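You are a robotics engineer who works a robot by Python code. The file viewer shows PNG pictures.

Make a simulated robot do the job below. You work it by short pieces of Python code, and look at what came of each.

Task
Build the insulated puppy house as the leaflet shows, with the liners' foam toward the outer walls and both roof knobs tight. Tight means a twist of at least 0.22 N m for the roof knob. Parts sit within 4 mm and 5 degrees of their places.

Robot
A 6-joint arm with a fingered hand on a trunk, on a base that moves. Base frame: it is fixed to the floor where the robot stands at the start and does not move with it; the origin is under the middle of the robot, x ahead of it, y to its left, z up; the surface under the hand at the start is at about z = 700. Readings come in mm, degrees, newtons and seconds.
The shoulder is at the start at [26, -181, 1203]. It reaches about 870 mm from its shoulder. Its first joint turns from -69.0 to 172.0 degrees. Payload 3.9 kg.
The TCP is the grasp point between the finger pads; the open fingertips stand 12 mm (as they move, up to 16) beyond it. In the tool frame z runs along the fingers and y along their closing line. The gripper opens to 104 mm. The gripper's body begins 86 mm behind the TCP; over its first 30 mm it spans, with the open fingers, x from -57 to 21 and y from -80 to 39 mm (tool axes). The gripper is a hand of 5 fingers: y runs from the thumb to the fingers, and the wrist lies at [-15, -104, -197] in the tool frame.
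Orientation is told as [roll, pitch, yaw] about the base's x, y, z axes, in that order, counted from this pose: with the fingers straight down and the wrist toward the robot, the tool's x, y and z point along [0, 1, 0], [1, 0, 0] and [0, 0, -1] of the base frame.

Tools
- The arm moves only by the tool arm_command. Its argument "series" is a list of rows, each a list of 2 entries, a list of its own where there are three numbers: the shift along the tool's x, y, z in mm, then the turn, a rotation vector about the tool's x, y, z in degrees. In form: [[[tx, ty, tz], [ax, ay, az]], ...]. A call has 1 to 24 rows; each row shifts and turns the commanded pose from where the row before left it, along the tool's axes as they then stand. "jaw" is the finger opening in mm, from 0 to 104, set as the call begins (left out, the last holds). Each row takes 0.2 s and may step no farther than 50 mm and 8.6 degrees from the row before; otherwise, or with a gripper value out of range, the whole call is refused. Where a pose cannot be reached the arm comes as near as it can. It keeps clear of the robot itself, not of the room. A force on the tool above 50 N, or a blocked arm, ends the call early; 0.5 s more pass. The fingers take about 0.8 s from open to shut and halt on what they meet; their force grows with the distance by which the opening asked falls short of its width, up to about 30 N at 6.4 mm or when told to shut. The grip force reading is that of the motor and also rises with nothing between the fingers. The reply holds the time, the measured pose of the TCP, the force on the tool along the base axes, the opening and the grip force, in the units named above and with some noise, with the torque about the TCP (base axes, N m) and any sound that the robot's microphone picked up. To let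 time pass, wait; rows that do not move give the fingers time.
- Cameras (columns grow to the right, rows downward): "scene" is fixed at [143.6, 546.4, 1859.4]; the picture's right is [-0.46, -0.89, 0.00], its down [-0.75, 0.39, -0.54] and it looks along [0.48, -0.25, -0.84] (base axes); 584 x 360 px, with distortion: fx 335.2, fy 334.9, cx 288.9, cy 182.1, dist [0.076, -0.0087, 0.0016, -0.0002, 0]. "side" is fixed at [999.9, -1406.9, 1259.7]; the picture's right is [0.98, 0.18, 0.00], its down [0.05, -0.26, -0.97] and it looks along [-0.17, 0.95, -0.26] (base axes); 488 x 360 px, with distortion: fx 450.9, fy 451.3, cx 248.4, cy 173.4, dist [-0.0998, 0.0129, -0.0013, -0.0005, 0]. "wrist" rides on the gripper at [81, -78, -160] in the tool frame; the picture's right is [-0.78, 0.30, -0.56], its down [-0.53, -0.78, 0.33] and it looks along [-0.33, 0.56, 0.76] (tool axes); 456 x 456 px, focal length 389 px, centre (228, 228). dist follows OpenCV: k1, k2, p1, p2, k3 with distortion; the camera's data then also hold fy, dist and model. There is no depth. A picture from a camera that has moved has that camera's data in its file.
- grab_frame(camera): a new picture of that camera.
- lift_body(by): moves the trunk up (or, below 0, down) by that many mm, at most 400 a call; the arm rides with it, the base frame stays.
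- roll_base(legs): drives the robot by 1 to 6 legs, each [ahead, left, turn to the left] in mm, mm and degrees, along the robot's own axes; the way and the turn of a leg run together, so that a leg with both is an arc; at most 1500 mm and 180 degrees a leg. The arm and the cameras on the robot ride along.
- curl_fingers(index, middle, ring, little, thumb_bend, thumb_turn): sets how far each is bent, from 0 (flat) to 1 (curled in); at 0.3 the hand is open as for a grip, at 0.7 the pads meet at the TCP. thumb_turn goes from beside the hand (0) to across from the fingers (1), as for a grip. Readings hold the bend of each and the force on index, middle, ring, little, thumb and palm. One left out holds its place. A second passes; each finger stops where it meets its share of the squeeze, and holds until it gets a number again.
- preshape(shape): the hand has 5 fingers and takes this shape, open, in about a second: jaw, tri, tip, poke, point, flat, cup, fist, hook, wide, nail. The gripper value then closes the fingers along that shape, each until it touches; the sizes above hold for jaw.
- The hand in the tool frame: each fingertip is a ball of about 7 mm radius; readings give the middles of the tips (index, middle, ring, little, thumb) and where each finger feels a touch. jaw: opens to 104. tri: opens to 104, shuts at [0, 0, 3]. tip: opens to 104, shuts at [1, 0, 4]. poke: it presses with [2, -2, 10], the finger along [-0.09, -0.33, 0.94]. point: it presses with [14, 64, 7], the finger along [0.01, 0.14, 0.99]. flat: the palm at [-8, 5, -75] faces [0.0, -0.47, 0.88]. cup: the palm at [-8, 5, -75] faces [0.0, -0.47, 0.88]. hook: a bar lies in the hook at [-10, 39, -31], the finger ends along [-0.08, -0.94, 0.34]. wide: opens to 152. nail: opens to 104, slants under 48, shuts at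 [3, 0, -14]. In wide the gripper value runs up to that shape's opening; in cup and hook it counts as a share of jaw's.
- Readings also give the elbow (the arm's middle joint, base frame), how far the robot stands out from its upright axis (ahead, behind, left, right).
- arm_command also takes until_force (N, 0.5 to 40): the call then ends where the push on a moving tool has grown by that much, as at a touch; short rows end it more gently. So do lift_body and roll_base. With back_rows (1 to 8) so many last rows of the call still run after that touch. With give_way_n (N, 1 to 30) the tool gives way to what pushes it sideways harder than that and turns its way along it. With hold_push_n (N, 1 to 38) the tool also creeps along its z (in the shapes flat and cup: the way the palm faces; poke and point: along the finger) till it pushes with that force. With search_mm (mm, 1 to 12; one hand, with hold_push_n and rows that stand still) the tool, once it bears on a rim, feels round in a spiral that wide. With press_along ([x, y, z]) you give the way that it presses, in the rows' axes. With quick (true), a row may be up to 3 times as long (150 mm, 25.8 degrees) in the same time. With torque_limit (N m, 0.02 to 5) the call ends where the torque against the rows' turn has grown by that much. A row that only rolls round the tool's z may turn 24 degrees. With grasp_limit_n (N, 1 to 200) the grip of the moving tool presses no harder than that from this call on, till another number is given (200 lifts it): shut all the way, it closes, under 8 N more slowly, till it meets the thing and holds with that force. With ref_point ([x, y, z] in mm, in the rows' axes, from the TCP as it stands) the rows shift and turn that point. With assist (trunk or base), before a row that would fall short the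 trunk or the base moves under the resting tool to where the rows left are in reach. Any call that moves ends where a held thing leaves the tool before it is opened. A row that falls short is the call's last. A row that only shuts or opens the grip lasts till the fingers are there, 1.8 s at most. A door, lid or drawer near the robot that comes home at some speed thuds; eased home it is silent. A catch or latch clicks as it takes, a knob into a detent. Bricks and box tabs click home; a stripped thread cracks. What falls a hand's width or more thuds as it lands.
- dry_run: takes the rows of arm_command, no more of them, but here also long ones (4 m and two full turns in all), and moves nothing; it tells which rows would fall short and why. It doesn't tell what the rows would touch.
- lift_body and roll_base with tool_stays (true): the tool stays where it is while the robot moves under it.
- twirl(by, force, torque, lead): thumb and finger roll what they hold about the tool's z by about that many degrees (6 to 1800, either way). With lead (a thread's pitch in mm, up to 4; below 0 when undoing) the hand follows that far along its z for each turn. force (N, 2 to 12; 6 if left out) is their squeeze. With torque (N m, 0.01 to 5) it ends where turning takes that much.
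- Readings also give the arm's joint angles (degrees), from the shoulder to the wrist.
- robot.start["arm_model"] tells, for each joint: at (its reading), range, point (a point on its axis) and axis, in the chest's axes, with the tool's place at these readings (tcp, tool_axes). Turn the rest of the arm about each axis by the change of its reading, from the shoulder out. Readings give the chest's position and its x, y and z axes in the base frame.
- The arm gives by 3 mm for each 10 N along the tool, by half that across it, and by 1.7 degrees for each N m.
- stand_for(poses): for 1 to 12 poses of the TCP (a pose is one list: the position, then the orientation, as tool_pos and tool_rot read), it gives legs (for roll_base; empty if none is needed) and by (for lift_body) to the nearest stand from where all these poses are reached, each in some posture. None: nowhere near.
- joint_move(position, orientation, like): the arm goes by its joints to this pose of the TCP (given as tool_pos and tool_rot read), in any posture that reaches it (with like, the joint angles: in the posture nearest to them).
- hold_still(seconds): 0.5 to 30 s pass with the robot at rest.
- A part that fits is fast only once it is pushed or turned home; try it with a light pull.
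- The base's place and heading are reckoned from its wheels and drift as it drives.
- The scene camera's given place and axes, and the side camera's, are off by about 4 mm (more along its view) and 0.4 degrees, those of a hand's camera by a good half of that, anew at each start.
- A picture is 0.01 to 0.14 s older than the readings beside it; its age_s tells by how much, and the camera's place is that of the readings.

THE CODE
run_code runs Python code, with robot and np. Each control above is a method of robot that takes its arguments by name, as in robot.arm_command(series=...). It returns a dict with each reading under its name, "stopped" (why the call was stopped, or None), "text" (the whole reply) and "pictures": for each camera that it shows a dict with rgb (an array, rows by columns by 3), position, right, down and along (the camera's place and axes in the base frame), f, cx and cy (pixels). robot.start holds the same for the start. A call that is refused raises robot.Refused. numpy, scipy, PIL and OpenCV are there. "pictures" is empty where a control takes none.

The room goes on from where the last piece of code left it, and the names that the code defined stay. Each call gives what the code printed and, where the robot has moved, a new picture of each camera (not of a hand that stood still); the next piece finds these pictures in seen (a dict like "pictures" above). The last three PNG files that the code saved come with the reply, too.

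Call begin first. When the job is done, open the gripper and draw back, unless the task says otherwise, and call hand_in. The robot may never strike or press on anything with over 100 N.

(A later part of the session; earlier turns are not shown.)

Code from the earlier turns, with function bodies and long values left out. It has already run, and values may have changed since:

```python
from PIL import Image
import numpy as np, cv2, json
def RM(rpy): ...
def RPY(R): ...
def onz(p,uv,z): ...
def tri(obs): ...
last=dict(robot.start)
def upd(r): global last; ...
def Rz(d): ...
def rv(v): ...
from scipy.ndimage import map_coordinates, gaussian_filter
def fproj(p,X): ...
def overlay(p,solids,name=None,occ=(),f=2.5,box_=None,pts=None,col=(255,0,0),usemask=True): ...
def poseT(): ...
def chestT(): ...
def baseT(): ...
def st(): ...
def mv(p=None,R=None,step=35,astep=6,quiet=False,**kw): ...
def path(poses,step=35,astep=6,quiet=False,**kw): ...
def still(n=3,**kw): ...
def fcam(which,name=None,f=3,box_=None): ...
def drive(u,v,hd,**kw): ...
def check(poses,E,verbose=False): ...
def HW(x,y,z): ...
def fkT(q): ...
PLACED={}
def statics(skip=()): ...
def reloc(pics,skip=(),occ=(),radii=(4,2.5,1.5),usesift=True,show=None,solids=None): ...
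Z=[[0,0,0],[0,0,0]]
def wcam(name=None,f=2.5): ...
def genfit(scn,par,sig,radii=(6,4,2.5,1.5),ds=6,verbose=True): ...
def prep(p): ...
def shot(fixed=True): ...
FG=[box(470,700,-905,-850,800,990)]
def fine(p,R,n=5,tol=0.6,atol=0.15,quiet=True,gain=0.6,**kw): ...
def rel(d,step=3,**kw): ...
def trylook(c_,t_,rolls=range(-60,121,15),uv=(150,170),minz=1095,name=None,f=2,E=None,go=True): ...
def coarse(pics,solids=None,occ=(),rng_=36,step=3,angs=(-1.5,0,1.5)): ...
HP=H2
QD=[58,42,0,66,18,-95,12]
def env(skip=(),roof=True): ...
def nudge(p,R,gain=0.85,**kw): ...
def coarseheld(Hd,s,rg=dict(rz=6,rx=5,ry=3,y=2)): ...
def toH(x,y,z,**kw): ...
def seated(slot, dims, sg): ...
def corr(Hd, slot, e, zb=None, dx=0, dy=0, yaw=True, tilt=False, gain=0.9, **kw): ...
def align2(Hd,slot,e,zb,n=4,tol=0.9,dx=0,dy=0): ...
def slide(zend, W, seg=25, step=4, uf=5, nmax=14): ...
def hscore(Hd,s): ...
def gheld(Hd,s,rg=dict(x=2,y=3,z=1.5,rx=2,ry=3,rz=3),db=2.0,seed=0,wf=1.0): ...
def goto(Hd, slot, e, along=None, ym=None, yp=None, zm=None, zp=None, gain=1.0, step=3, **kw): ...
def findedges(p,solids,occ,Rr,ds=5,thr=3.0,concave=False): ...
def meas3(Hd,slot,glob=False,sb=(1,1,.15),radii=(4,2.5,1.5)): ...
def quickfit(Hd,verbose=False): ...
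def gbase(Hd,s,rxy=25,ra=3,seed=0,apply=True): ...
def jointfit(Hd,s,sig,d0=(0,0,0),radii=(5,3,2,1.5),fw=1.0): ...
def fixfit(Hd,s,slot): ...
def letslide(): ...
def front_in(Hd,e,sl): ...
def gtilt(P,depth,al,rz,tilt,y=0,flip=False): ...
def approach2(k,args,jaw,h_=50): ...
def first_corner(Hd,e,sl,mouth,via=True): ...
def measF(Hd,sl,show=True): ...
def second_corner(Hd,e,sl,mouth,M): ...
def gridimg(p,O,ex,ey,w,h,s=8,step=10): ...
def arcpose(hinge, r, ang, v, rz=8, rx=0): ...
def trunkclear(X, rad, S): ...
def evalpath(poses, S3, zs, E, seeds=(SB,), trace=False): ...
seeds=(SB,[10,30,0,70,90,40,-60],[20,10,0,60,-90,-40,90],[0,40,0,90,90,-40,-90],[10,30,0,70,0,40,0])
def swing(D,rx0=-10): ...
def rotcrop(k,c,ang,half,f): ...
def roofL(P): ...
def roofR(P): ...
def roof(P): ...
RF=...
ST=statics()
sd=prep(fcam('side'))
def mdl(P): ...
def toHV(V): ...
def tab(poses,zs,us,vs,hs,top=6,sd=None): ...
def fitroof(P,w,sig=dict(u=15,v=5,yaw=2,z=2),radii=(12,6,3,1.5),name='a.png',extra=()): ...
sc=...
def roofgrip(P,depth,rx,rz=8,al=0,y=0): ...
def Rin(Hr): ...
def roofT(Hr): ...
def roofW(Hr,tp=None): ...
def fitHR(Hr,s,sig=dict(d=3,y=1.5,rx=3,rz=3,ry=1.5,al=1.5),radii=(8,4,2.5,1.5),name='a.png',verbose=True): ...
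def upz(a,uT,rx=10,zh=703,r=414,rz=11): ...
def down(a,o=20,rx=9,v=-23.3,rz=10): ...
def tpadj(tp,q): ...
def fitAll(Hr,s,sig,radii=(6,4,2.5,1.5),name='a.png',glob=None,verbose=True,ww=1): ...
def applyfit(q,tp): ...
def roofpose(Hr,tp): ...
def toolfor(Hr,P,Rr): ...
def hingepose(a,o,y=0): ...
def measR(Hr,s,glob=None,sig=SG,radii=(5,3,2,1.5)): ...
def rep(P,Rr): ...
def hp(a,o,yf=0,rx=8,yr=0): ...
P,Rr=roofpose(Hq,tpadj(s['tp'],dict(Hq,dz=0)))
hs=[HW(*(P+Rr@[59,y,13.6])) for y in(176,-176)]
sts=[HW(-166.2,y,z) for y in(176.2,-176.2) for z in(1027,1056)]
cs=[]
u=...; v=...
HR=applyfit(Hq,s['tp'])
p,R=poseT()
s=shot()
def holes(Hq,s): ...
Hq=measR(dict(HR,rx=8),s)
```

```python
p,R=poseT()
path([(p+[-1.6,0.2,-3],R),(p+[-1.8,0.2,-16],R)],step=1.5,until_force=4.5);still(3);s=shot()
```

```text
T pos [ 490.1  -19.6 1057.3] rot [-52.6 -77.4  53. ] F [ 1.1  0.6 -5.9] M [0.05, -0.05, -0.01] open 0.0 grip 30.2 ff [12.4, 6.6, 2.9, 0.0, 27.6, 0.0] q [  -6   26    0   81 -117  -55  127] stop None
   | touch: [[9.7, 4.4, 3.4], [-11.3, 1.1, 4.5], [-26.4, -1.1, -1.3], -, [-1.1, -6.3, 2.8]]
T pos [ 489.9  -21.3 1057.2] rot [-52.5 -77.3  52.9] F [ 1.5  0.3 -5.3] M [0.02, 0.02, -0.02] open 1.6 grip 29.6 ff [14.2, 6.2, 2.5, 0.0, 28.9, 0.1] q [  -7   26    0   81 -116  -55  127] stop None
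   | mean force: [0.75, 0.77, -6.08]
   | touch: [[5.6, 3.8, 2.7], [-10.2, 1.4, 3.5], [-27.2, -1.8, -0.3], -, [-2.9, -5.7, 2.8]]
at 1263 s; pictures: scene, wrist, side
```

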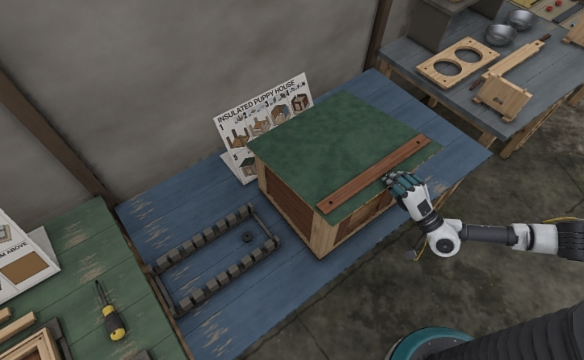

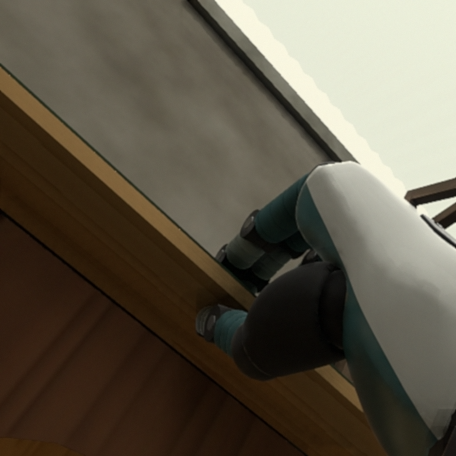

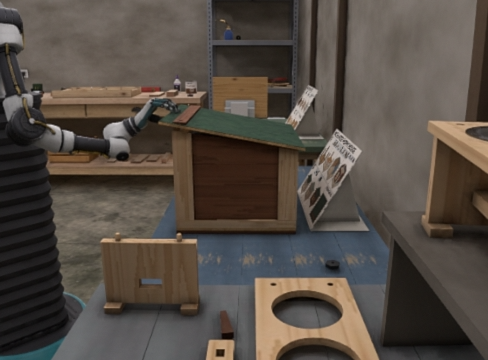

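```python
F=rel([0.3,0,-14],step=1.5,until_force=4.5)
F=rel([0,0,-10],step=1,until_force=5.5);s=shot()
```

```text
H [-207.9    3.2 1045.7] rot [-53.  -77.3  53.5] F [-1.2  0.4 -5.8] M [0.02, -0.07, 0.01] op 0.9 ff [14.8, 6.5, 1.9, 0.1, 28.8, 0.0] 
H [-207.9    2.  1038.4] rot [-53.1 -77.3  53.7] F [-0.2  1.8 -3.2] M [0.01, -0.05, 0.04] op 0.8 ff [16.8, 6.4, 2.4, 0.0, 29.1, 0.0] stopped in row 10: the force on the tool
at 1269 s; pictures: scene, wrist, side
```

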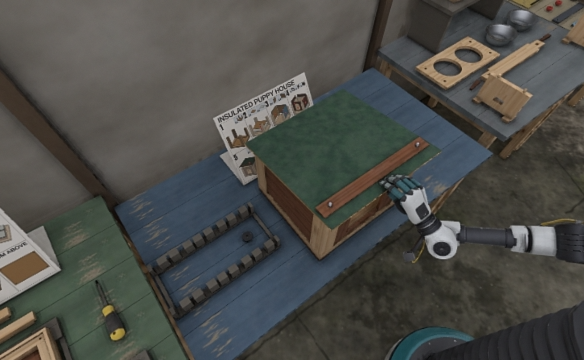

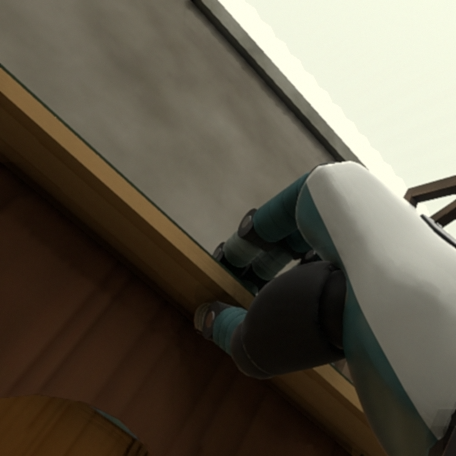

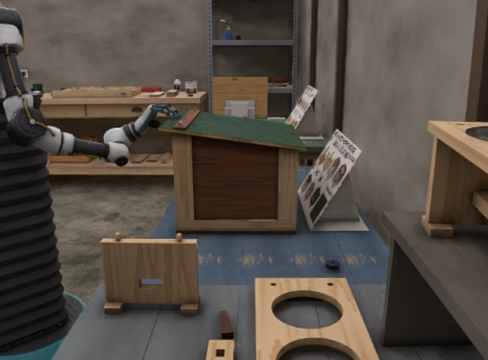

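```python
Hq=measR(dict(HR,rx=1),s,glob=dict(du=2,dv=2,dz=3,rx=1.5))
```

```text
glob {'du': np.float64(1.1), 'dv': np.float64(-1.5), 'dz': np.float64(-2.0), 'rx': np.float64(1.4)} -663
du=-1.42(0.5) dv=-0.79(0.2) da=0.37(0.1) dz=-2.72(0.2) d=17.08(0.5) y=2.66(0.3) rx=0.59(0.0) rz=10.33(0.0) ry=0.07(0.1)
  n/med: [(99, 0.2), (824, 0.23), (712, 0.27)]
front [-226.5   -0.5 1036.6] rear [209.1   0.6 974. ] angle 8.2 twist 0.10 inplane 0.15 o 18.9 gap -0.4
holes [array([-166.6,  175.7, 1028.3]), array([-165.8, -176.3, 1027.6])]
at 1269 s; pictures: a.png, b.png
```

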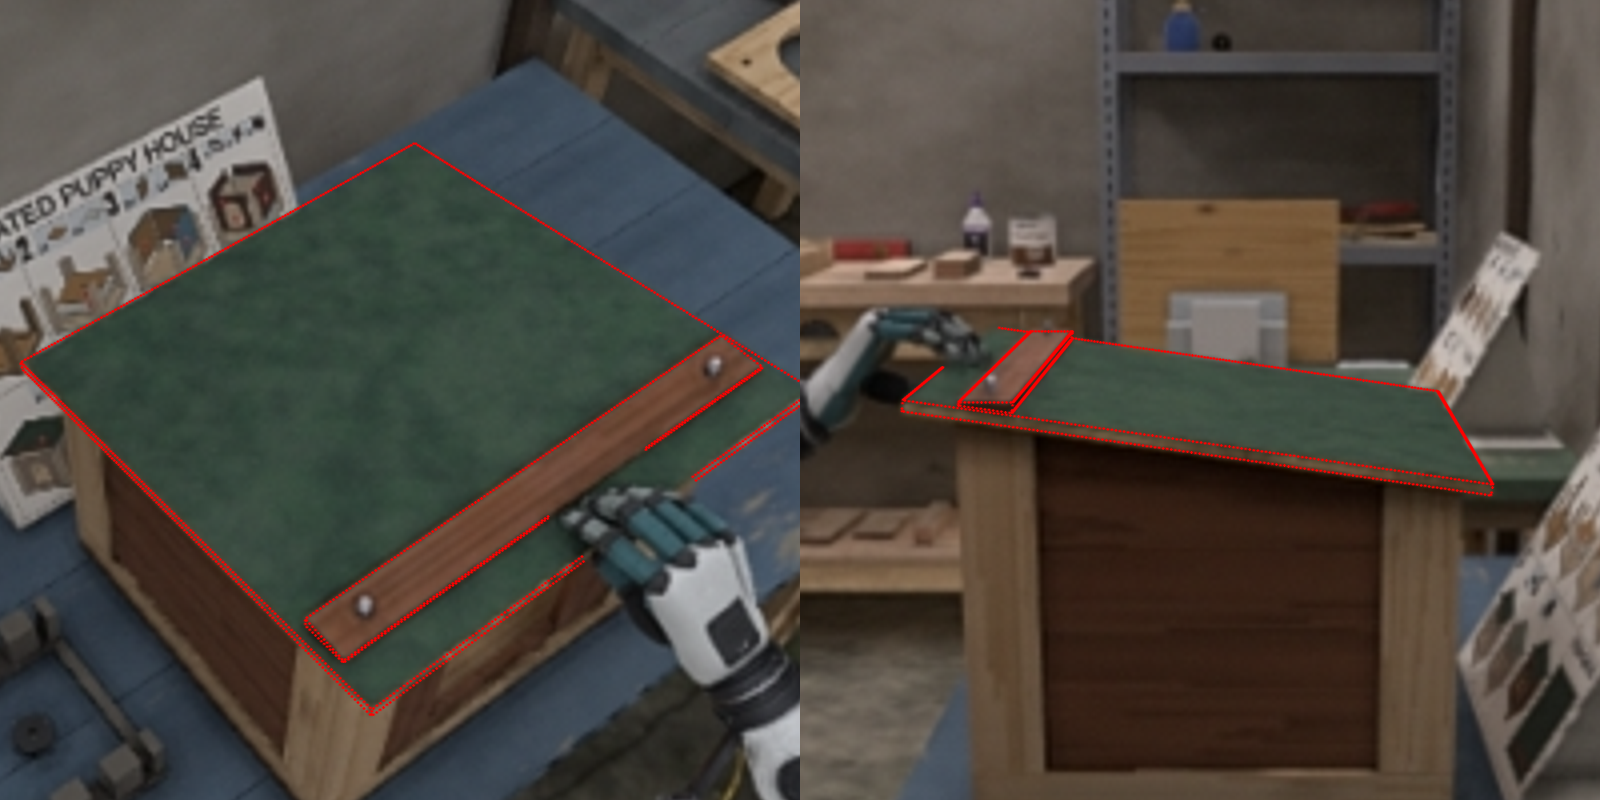

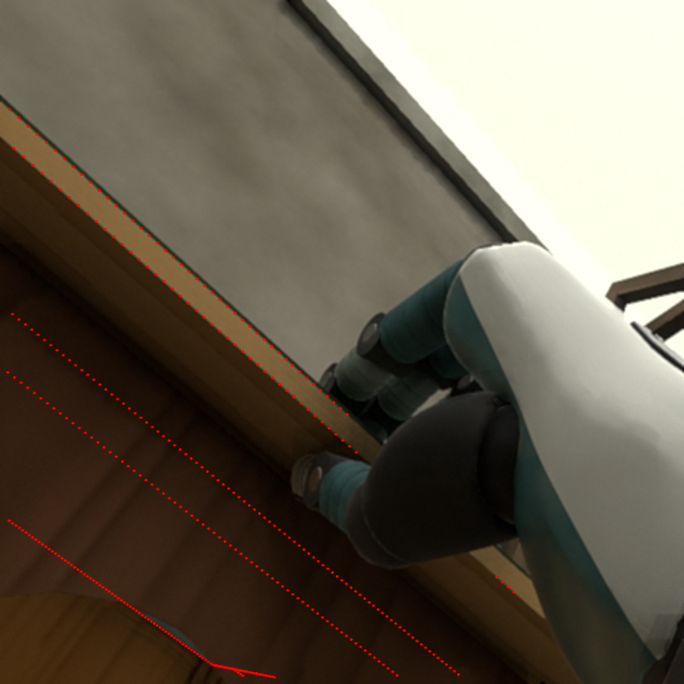

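```python
HR=applyfit(Hq,s['tp'])
upd(robot.arm_command(series=[Z]*3,jaw=14));upd(robot.arm_command(series=[Z]*3,jaw=34));st()
p,R=poseT();mv(p+[-50,0,8],R,step=6,until_force=4);s=shot()
RFin=dict(RF,p0=89,p1=370,pw=148,pt=17,tp=3);RFin.update(u=HW(-226.4,0,0)[0],v=HW(-226.4,0,0)[1],z=1035.8,yaw=HP['yaw'],pit=8.0,rol=0,inp=0)
def scn(q): return [(s['sc'],roof(q),ST+s['arm'],1),(s['sd'],roof(q),ST+s['arm']+FG,1)]
RFin=genfit(scn,RFin,dict(u=2,v=2,z=2,yaw=.5,pit=.5,rol=.3),(2,1.5),ds=4);print(toHV(roof(RFin)[0])[:4])
```

```text
base [-158.6  -52.9   45.5]
T pos [ 488.2  -23.1 1038.1] rot [-53.  -77.3  53.9] F [0.1 0.2 0.7] M [0.04, -0.03, -0.01] open 33.0 grip 0.0 ff [0.1, 0.1, 0.1, 0.1, 0.1, 0.1] q [  -6   25    0   77 -120  -56  130] stop None
   | mean force: [-0.03, 0.07, 0.12]
T pos [ 438.7  -23.1 1046.5] rot [-53.  -77.3  53.9] F [-0.4  0.1  0.6] M [-0.02, -0.01, 0.0] open 33.0 grip 0.0 ff [0.0, 0.0, 0.1, 0.1, 0.0, 0.0] q [ -12   22    0   86 -119  -57  125] stop None
u=471.06(0.1) v=-24.93(0.2) z=1036.73(0.2) yaw=0.34(0.0) pit=8.25(0.0) rol=0.14(0.0)
  n/med: [(868, 0.23), (779, 0.3)]
[[-225.9 -222.5 1036.2]
 [ 209.6 -221.4  973. ]
 [ 208.7  222.6  974.1]
 [-226.8  221.5 1037.3]]
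at 1274 s; pictures: scene, wrist, side
```

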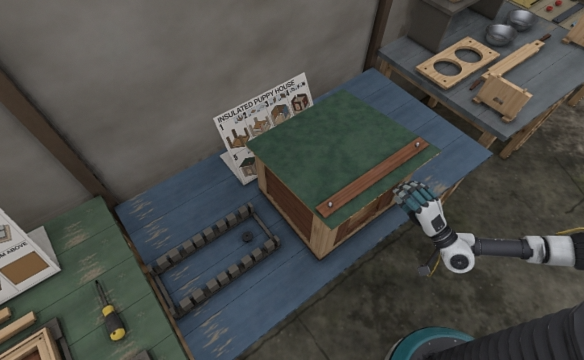

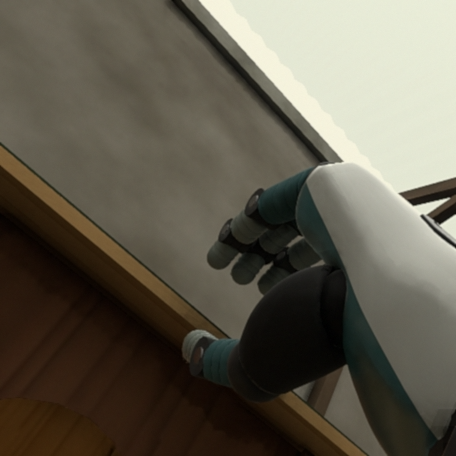

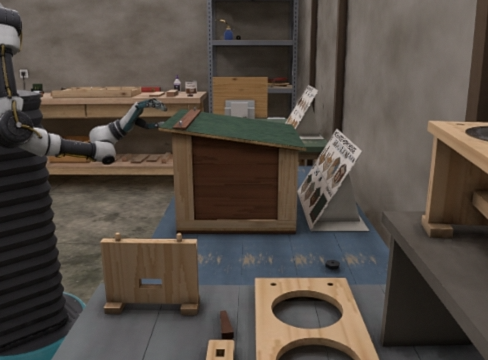

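```python
V=roof(RFin);PLACED['roof']=V[0];PLACED['batten']=V[1];ST=statics();E=env(roof=False)
p,R=poseT()
ps=[(p+[0,0,90],R),(np.array([480,-60,1170.]),RM([0,0,0])@rv([-40,0,0])),(np.array([520,-190,1130.]),RM([0,0,0])@rv([-8,0,0]))]
print(evalpath([poseT()]+ps,[baseT()],[1351]*4,E,seeds=[last['joint angles']],trace=True))
if check(ps,E): path(ps,jaw=104);upd(robot.hold_still(seconds=0.6));k0=prep(wcam());overlay(k0,ST,'a.png',f=2.2)
```

```text
[ 438.7  -23.1 1046.5] 1351 [ -13.   23.    0.   88. -118.  -57.  124.] m 46 c 19
   [ 438.7  -23.1 1136.5] 1351 [ -14.   28.    0.  103. -103.  -53.  107.] m 41 c 47
   [ 480.  -60. 1170.] 1351 [ -2.  39.   0. 127. -25. -78.  60.] m 17 c 104
(array([-99.]), array([-99.]), array([18.7]))
check: margin -4 err 159.7 clear 63 ('Proof', 14) qend [ -8.  72.   0. 124.  42. -83.  72.]
at 1274 s; pictures: none, as the robot has not moved
```

```python
KR=np.array([977,-463,708.]);KL=np.array([733.7,331.8,708.]);SR=HW(-166.2,-176.2,1056);SL=HW(-166.2,176.2,1056);print(SR,SL)
for yaw in (0,30,-30):
    Rv=Rz(yaw)@RM([0,0,0])
    print('yaw',yaw)
    for z in (1354,1250):
        print(' studR',z,end=' ');tab([(SR+[0,0,90],Rv),(SR+[0,0,-10],Rz(-25)@Rv),(SR+[0,0,-10],Rz(25)@Rv)],z,range(-440,1,40),range(-500,201,100),range(0,76,15),top=4,sd=[seeds[0]])
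    for z in (1000,1100):
        print(' pickR',z,end=' ');tab([(KR+[0,0,170],Rv),(KR,Rv)],z,range(0,161,40),range(-800,-199,50),range(0,91,15),top=4,sd=[seeds[0]])
    for z in (1050,1200):
        print(' pickL',z,end=' ');tab([(KL+[0,0,170],Rv),(KL,Rv)],z,range(-160,161,40),range(100,701,50),range(-15,76,15),top=4,sd=[seeds[0]])
```

```text
[ 531.8 -200.5 1056. ] [ 530.5  151.9 1056. ]
yaw 0
 studR 1354 [((-200, -100, 45), 12, 21), ((-240, 0, 15), 11, 21), ((-280, 0, 30), 13, 21), ((-320, -100, 45), 16, 21)] n ok 72
 studR 1250 [((-80, 200, 15), 19, 21), ((-120, -500, 45), 15, 21), ((-160, -300, 30), 11, 21), ((-200, -300, 30), 18, 21)] n ok 62
 pickR 1000 [((80, -450, 60), 22, 41), ((80, -500, 60), 24, 41), ((120, -250, 45), 23, 41), ((120, -650, 60), 22, 41)] n ok 51
 pickR 1100 [((120, -300, 45), 22, 41), ((120, -650, 75), 23, 41), ((120, -350, 45), 23, 41), ((120, -400, 45), 22, 41)] n ok 30
 pickL 1050 [((-160, 350, 60), 23, 41), ((-80, 650, 30), 25, 41), ((-120, 550, 45), 23, 41), ((-40, 700, 30), 28, 41)] n ok 132
 pickL 1200 [((40, 700, 15), 24, 41), ((0, 650, 30), 31, 41), ((0, 300, 30), 24, 41), ((40, 650, 15), 32, 41)] n ok 80
yaw 30
 studR 1354 [((-280, -500, 75), 12, 21), ((-240, -500, 60), 12, 21), ((-120, -200, 45), 12, 21), ((-80, -500, 75), 14, 21)] n ok 79
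 studR 1250 [((-40, 100, 15), 11, 21), ((-240, -100, 45), 20, 21), ((-160, 0, 30), 18, 21), ((-80, 100, 15), 11, 21)] n ok 59
 pickR 1000 [((120, -350, 45), 26, 41), ((120, -700, 75), 22, 41), ((120, -550, 45), 21, 41), ((160, -250, 30), 23, 41)] n ok 36
 pickR 1100 [((120, -550, 60), 24, 41), ((120, -500, 60), 23, 41), ((160, -350, 45), 31, 41), ((160, -550, 45), 28, 41)] n ok 19
 pickL 1050 [((0, 350, 30), 14, 26), ((0, 300, 30), 15, 26), ((0, 250, 30), 18, 26), ((0, 550, 30), 30, 26)] n ok 111
 pickL 1200 [((120, 550, 15), 32, 26), ((120, 500, 15), 27, 26), ((40, 300, 15), 16, 26), ((80, 450, 15), 27, 26)] n ok 50
yaw -30
 studR 1354 [((-280, -100, 45), 17, 21), ((-240, -100, 30), 14, 21), ((-160, 0, 0), 12, 21), ((-280, 0, 45), 25, 21)] n ok 49
 studR 1250 [((-280, -200, 45), 12, 21), ((-280, -300, 60), 12, 21), ((-200, -100, 15), 17, 21), ((-160, 200, 0), 21, 21)] n ok 32
 pickR 1000 [((120, -450, 45), 22, 41), ((160, -450, 30), 21, 41), ((160, -400, 30), 21, 41), ((120, -400, 45), 22, 41)] n ok 36
 pickR 1100 [((120, -450, 60), 24, 41), ((160, -450, 45), 21, 41), ((160, -300, 45), 24, 41), ((160, -350, 45), 21, 41)] n ok 19
 pickL 1050 [((-120, 550, 45), 27, 41), ((-80, 650, 30), 24, 41), ((-120, 250, 60), 21, 41), ((-120, 400, 45), 24, 41)] n ok 113
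 pickL 1200 [((0, 700, 30), 22, 41), ((-40, 350, 45), 21, 41), ((40, 700, 15), 23, 41), ((0, 250, 45), 21, 41)] n ok 71
at 1274 s; pictures: none, as the robot has not moved
```

```python
print(fkT(QD)[0],RPY(fkT(QD)[1]))
p,R=poseT();ps=[(p+[0,0,90],R),(np.array([540,-40,1190.]),RM([0,0,0])@rv([-45,0,0])),fkT(QD)]
print(evalpath([poseT()]+ps,[baseT()],[1351]*4,E,seeds=[last['joint angles']]))
if check(ps,E): path(ps,jaw=104);upd(robot.hold_still(seconds=0.6));k0=prep(wcam());overlay(k0,ST,'a.png',f=2.2)
```

```text
[ 643.7 -101.6 1217.1] [0.  2.8 9.8]
(array([9.8]), array([19.6]), array([18.7]))
check: margin 20 err 0.0 clear 68 ('Proof', 14) qend [ 58.  42.   0.  66.  18. -95.  12.]
T pos [ 643.9 -100.  1215.9] rot [0.  2.6 9.7] F [-0.4 -0.6 -0.3] M [-0.02, 0.0, -0.03] open 97.7 grip 0.0 ff [0.0, 0.0, 0.1, 0.0, 0.1, 0.1] q [ 57  42   0  68  19 -95  13] stop None
at 1280 s; pictures: scene, wrist, side, a.png
```

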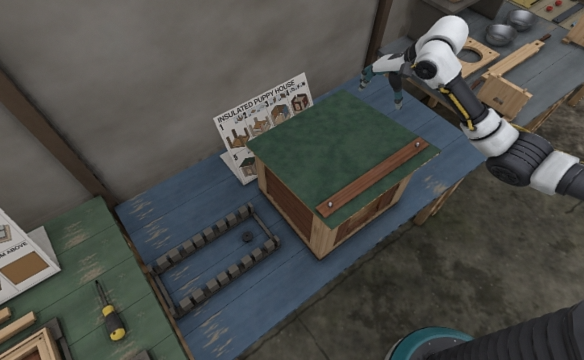

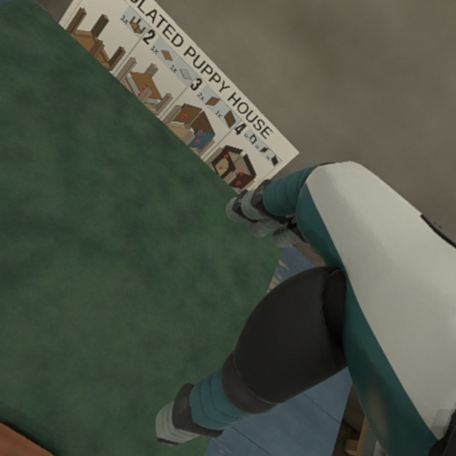

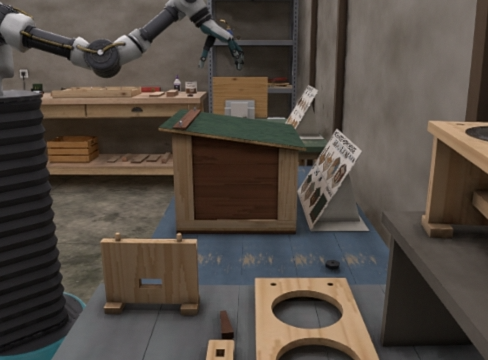

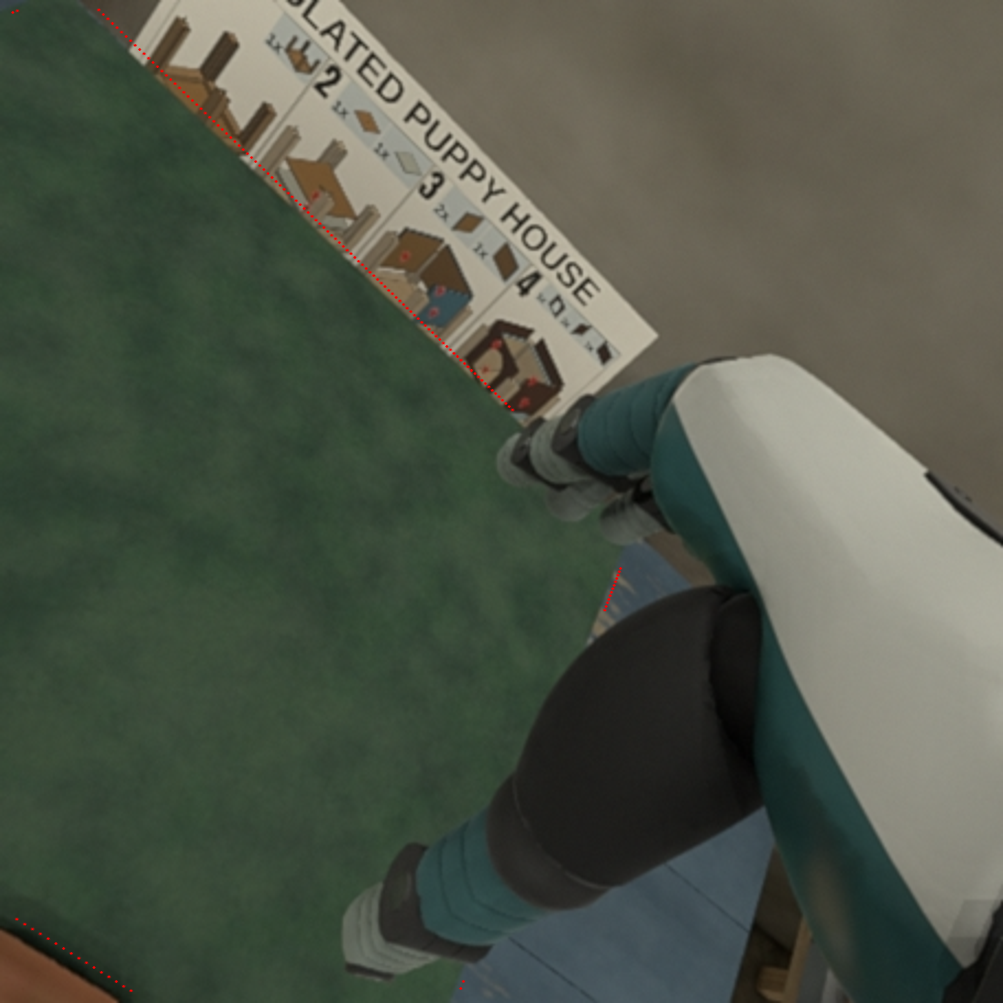

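```python
print(E.keys())
drive(125,-390,45);upd(robot.hold_still(seconds=0.5))
w=trylook(np.array([760,-470,1330.]),np.array([880,-300,850.]),minz=1100,E=E)
if w is not None:
    o=coarse([w],rng_=24,step=3,angs=(-1.5,0,1.5));o=reloc(o,show='a.png',usesift=False)
```

```text
dict_keys(['post-1-1', 'post-11', 'post1-1', 'post11', 'rails', 'table', 'wall', 'leaf', 'leaf2', 'green', 'grey', 'beam', 'stool', 'stud-1', 'stud1', 'PlinB', 'PlinA', 'Pbackliner', 'Pwall1', 'Pwall2', 'Pbackwall', 'Pdoor', 'Proof', 'Pbatten'])
T pos [ 932.4 -461.4 1216.6] rot [0.2 2.6 9. ] F [-0.5 -0.1  0.4] M [0.0, 0.01, -0.01] open 97.7 grip 0.0 ff [0.0, 0.0, 0.1, 0.0, 0.0, 0.0] q [ 57  43   0  68  19 -95  13] stop None
base [ 133.8 -404.6   45. ]
look [ 760. -470. 1330.] roll 15 margin 16 tcp [ 827.8 -476.2 1146.7]
coarse [(265, [6.0, 0.0, 0.0]), (248, [3.0, 0.0, 0.0])] median 75
x=-1.81(0.9) y=1.93(1.9) a=-0.17(0.1)
  n/med: [(170, 0.33)]
base [ 138.  -402.7   44.8]
at 1290 s; pictures: scene, wrist, side, a.png
```

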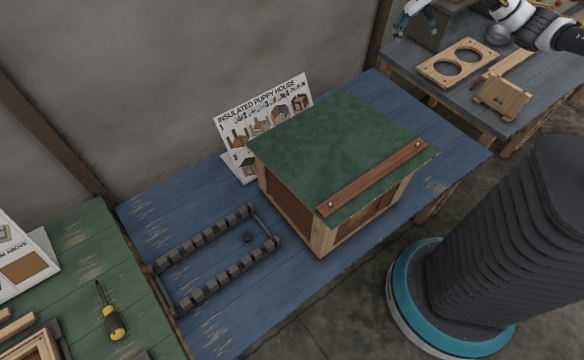

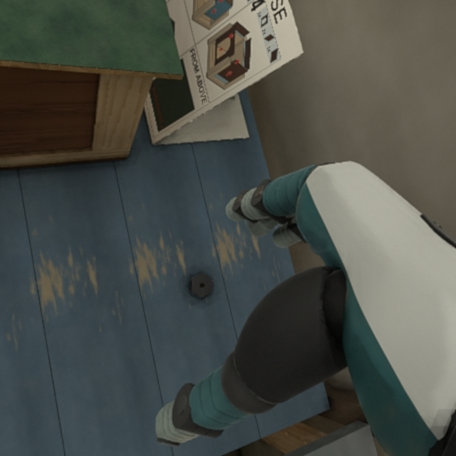

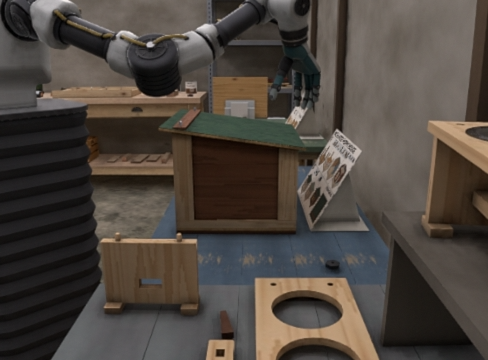

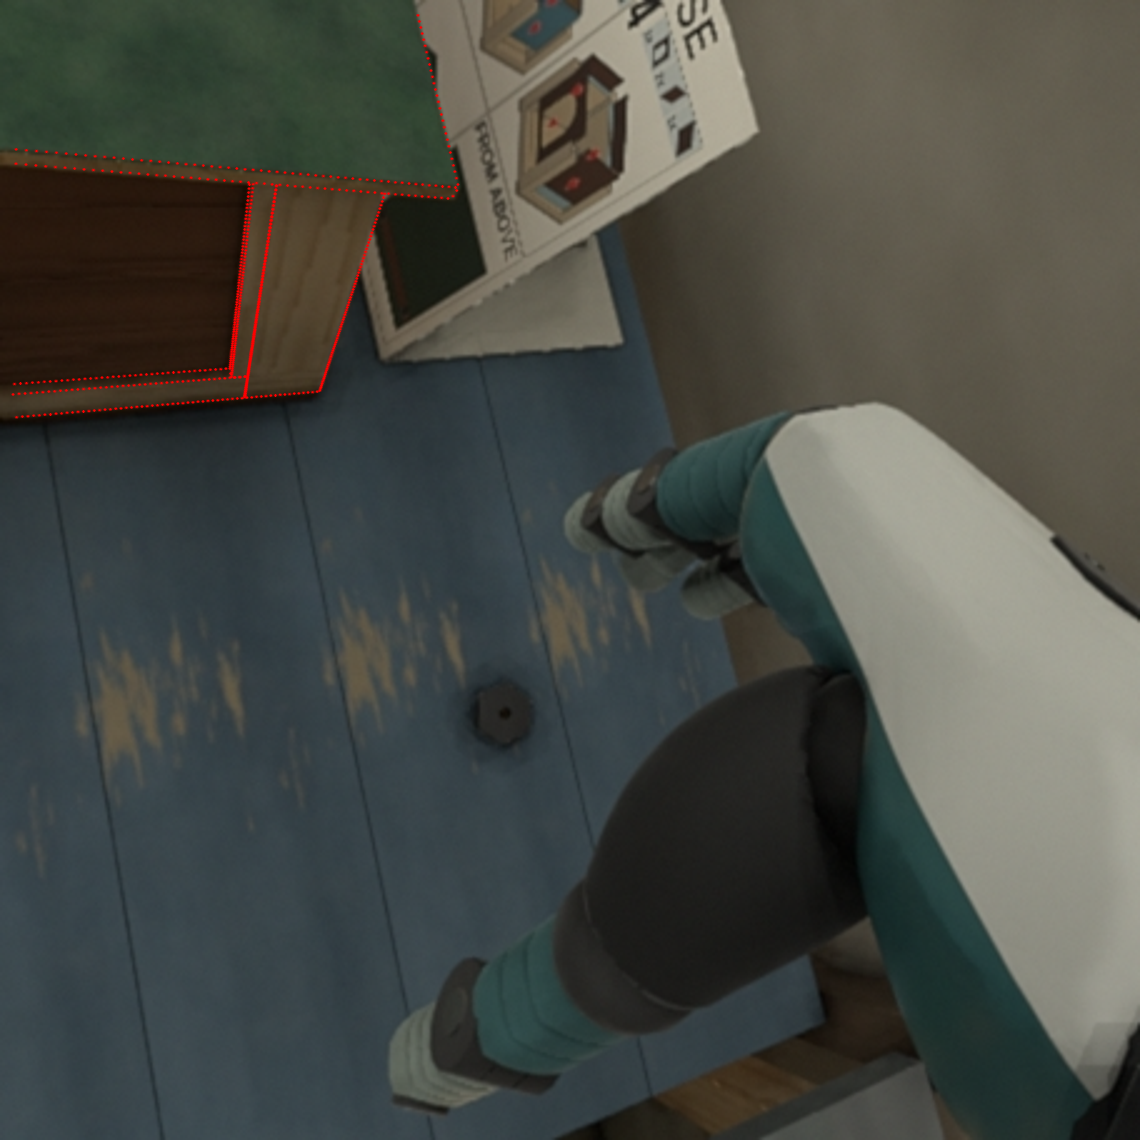

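```python
kw0=o[0];Rv=RM([0,0,0])
ps=[(np.array([945,-463,1140.]),Rv),(np.array([945,-463,860.]),Rv),(np.array([977,-463,790.]),Rv),(np.array([977,-463,712.]),Rv)]
r_=evalpath([poseT()]+ps,[baseT()],[1351,1351,1070,1070,1070],E,seeds=[last['joint angles']],trace=True);print(r_)
if r_[1][0]>8 and r_[2][0]>20:
    mv(*ps[0]);upd(robot.lift_body(by=-280));st();print(chestT()[0]);upd(robot.preshape(shape='tip'));print(last['fingertips'],last['opening'])
    k1=prep(wcam('a.png',2))
```

```text
[ 832.8 -475.9 1147.8] 1351 [ 33.  62.   0.  84.  71. -97.  -5.] m 18 c 215
   [ 945. -463. 1140.] 1351 [ 44.  43.   0.  71.  17. -86.  26.] m 29 c 176
   [ 945. -463.  860.] 1070 [ 42.  50.   0.  81.  24. -89.  31.] m 26 c 114
   [ 977. -463.  790.] 1070 [ 44.  44.   0.  66.  19. -76.  27.] m 39 c 111
   [ 977. -463.  712.] 1070 [ 40.  41.   0.  59.  17. -65.  27.] m 39 c 45
(array([17.7]), array([17.7]), array([45.]))
T pos [ 945.3 -463.7 1140.6] rot [-0.1 -0.1  0.3] F [-0.1 -1.1 -0.1] M [0.01, 0.01, -0.02] open 97.7 grip 0.1 ff [0.0, 0.1, 0.0, 0.1, 0.0, 0.1] q [ 45  42   0  70  15 -85  25] stop None
T pos [ 945.1 -463.   861.6] rot [-0.1 -0.1  0.3] F [ 0.4 -1.1  0.8] M [-0.04, -0.01, 0.0] open 97.7 grip 0.1 ff [0.1, 0.1, 0.0, 0.0, 0.0, 0.0] q [ 42  55   0  87  30 -88  35] stop None
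[ 163.9 -379.8 1064.4]
[[-0.1, 59.3, 2.8], [-9.1, -3.1, -42.9], [-25.5, -8.7, -49.9], [-35.9, -9.1, -56.8], [-0.2, -60.2, 1.1]] 90.8
at 1299 s; pictures: scene, wrist, side, a.png
```

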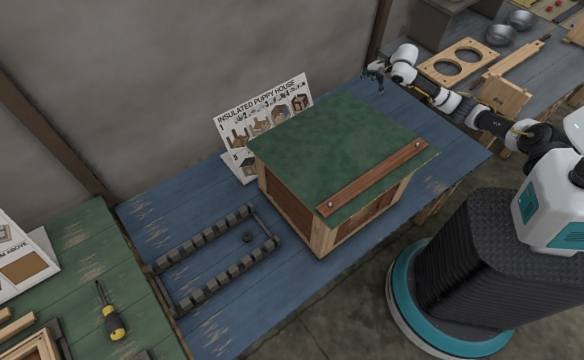

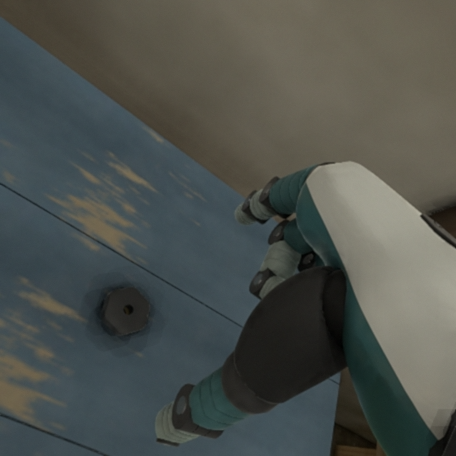

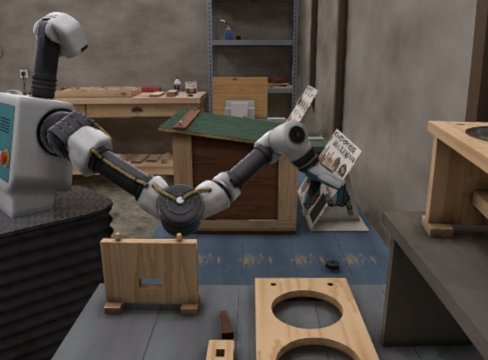

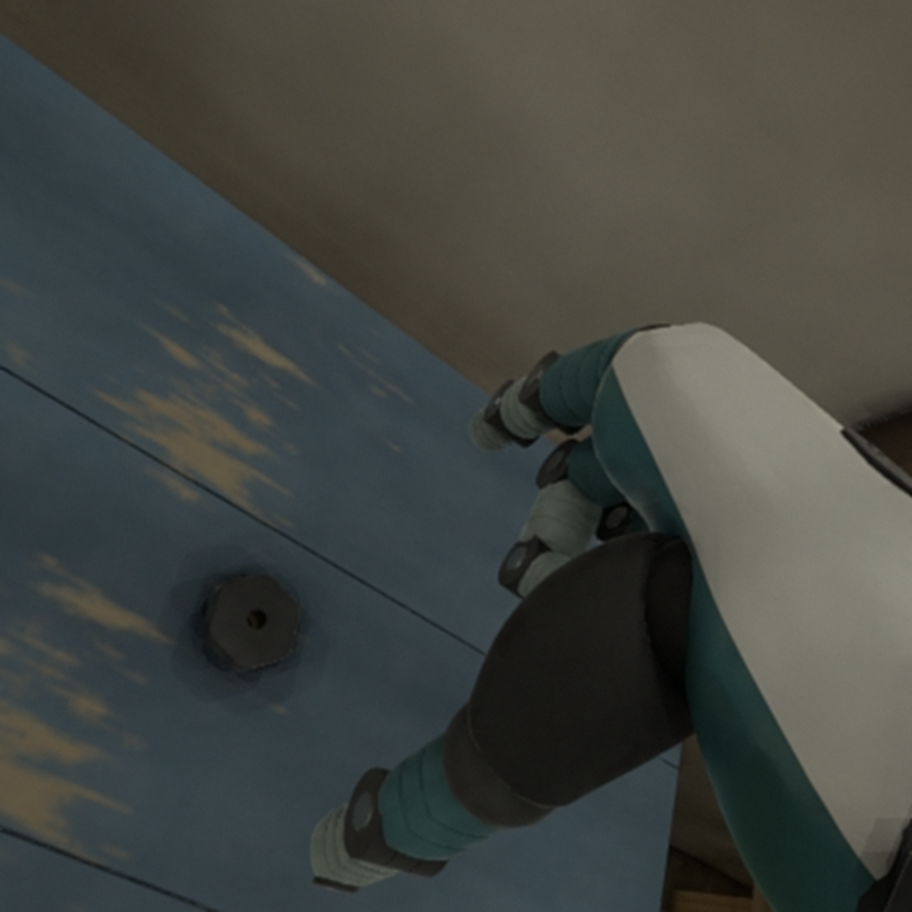

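```python
mv([977,-463,765.],Rv,jaw=70,quiet=True);upd(robot.hold_still(seconds=0.6));st();print(last['fingertips']);k2=prep(wcam())
sdk=prep(fcam('side'))
def enh(im,g=0.6): return (255*(np.clip(im/255.*1.3,0,1))**g).astype(np.uint8)
cs=[]
for k in (kw0,k1,k2): cs.append(enh(gridimg(k,[977+35,-463+35,716],[0,-1,0],[-1,0,0],70,70,s=7)))
Image.fromarray(np.hstack(cs)).save('a.png')
u,v=fproj(k2,np.array([[977,-463,710.]]))[0];Image.fromarray(enh(overlay(k2,[],f=6,box_=(int(u)-70,int(v)-70,int(u)+70,int(v)+70)))).save('b.png')
Image.fromarray(enh(gridimg(sdk,[977-35,-463,735],[1,0,0],[0,0,-1],70,45,s=12))).save('c.png')
```

```text
T pos [ 975.1 -464.5  765.1] rot [-0.1  0.   0.3] F [-0.1  0.2  1. ] M [0.0, 0.03, 0.0] open 72.8 grip 0.1 ff [0.0, 0.0, 0.1, 0.0, 0.0, 0.0] q [ 42  47   0  72  23 -74  30] stop None
   | mean force: [0.18, 0.1, -0.15]
[[-0.1, 41.6, 3.8], [-9.6, -3.0, -47.2], [-25.1, -7.1, -54.8], [-37.1, -8.0, -62.4], [0.4, -43.2, 3.2]]
at 1301 s; pictures: scene, wrist, side, a.png, b.png, c.png
```

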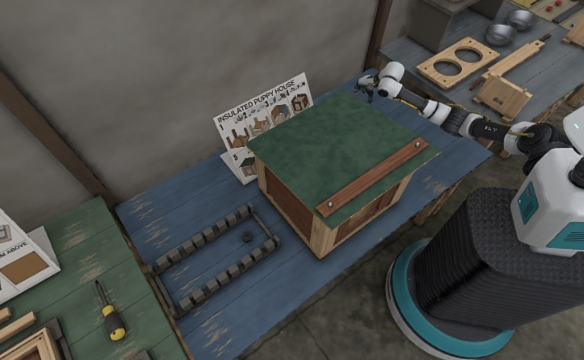

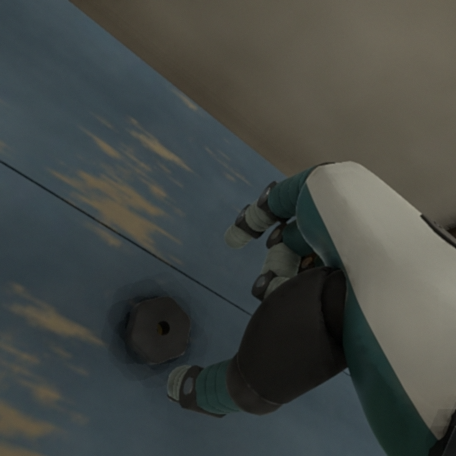

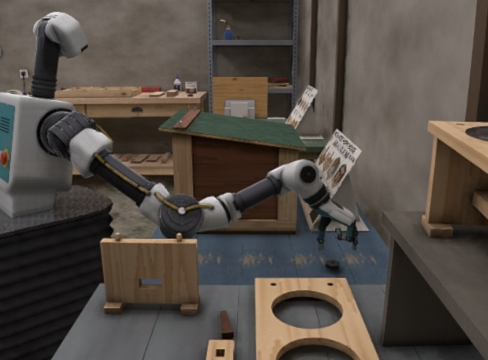

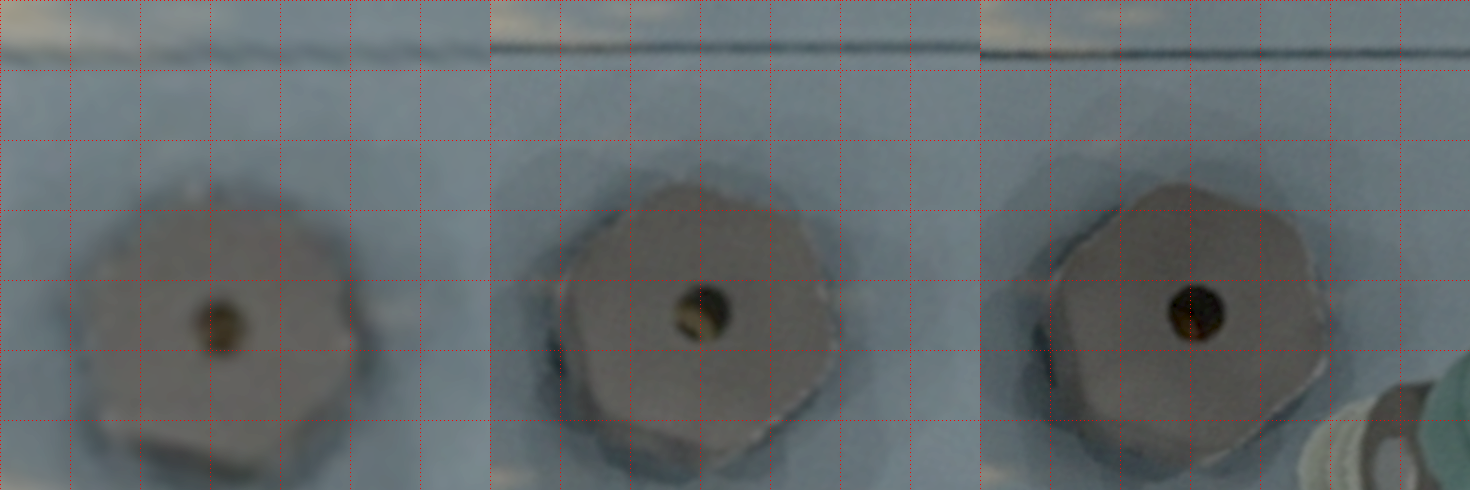

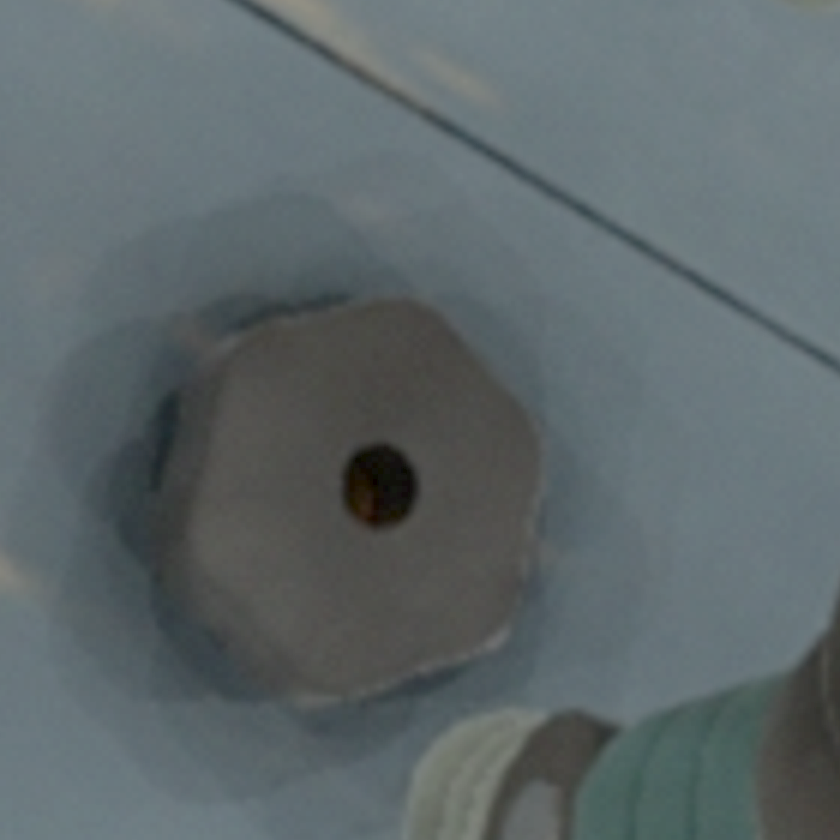

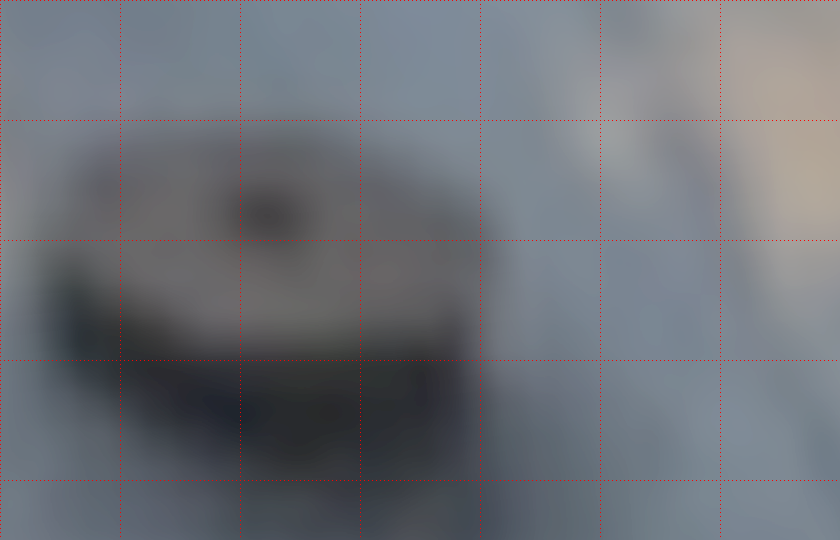

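```python
def darkc(p,X,r=14,fr=0.72):
    u,v=fproj(p,np.array(X,float)[None])[0]
    for it in range(3):
        u0,v0=int(round(u)),int(round(v));g=np.asarray(p['rgb'])[v0-r:v0+r+1,u0-r:u0+r+1,2].astype(float);g=gaussian_filter(g,0.7);yy,xx=np.mgrid[v0-r:v0+r+1,u0-r:u0+r+1]
        m=np.hypot(xx-u,yy-v)<=r;bg=np.percentile(g[m],70);lo=np.percentile(g[m],5);wg=np.clip((bg*0.9+lo*0.1-g)/(bg-lo)*1.6,0,1)*m
        u,v=(wg*xx).sum()/wg.sum(),(wg*yy).sum()/wg.sum()
    return np.array([u,v])
c2=darkc(k2,[967.2,-459,716]);c1=darkc(k1,[967.2,-459,716],r=10)
for z in(714,716,718): print(z,onz(k2,c2,z),onz(k1,c1,z))
K=onz(k2,c2,716.5)
t=np.array([K[0]+0.6,K[1],732.]);mv(t,Rv,jaw=54,quiet=True);fine(t,Rv,n=3,tol=0.6,atol=.3);st();print(last['fingertips']);k3=prep(wcam())
c3=darkc(k3,K,r=16);print([onz(k3,c3,z) for z in(714,716,718)],tri([(k1,c1),(k2,c2),(k3,c3)]))
Image.fromarray(enh(overlay(k3,[],f=5,box_=(110,210,290,390),pts=[onz(k3,c3,716)]))).save('a.png')
```

```text
714 [ 968.  -459.4  714. ] [ 968.1 -459.1  714. ]
716 [ 967.4 -458.7  716. ] [ 967.4 -458.5  716. ]
718 [ 966.7 -457.9  718. ] [ 966.7 -458.   718. ]
T pos [ 968.  -458.3  732.9] rot [ 0.   0.  -0.2] F [0.4 0.1 0. ] M [-0.03, 0.0, 0.05] open 53.8 grip 0.0 ff [0.0, 0.0, 0.0, 0.0, 0.1, 0.0] q [ 38  45   0  72  21 -71  32] stop None
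   | mean force: [0.02, 0.0, 0.0]
[[0.1, 34.0, 3.4], [-9.0, -3.7, -47.2], [-25.1, -7.1, -54.8], [-36.4, -8.8, -62.3], [1.0, -34.7, 3.2]]
[array([ 968. , -460.2,  714. ]), array([ 967.1, -459.2,  716. ]), array([ 966.3, -458.3,  718. ])] (array([ 966.5, -458. ,  718.1]), array([0.2, 0.2, 0.4]))
at 1304 s; pictures: scene, wrist, side, a.png
```

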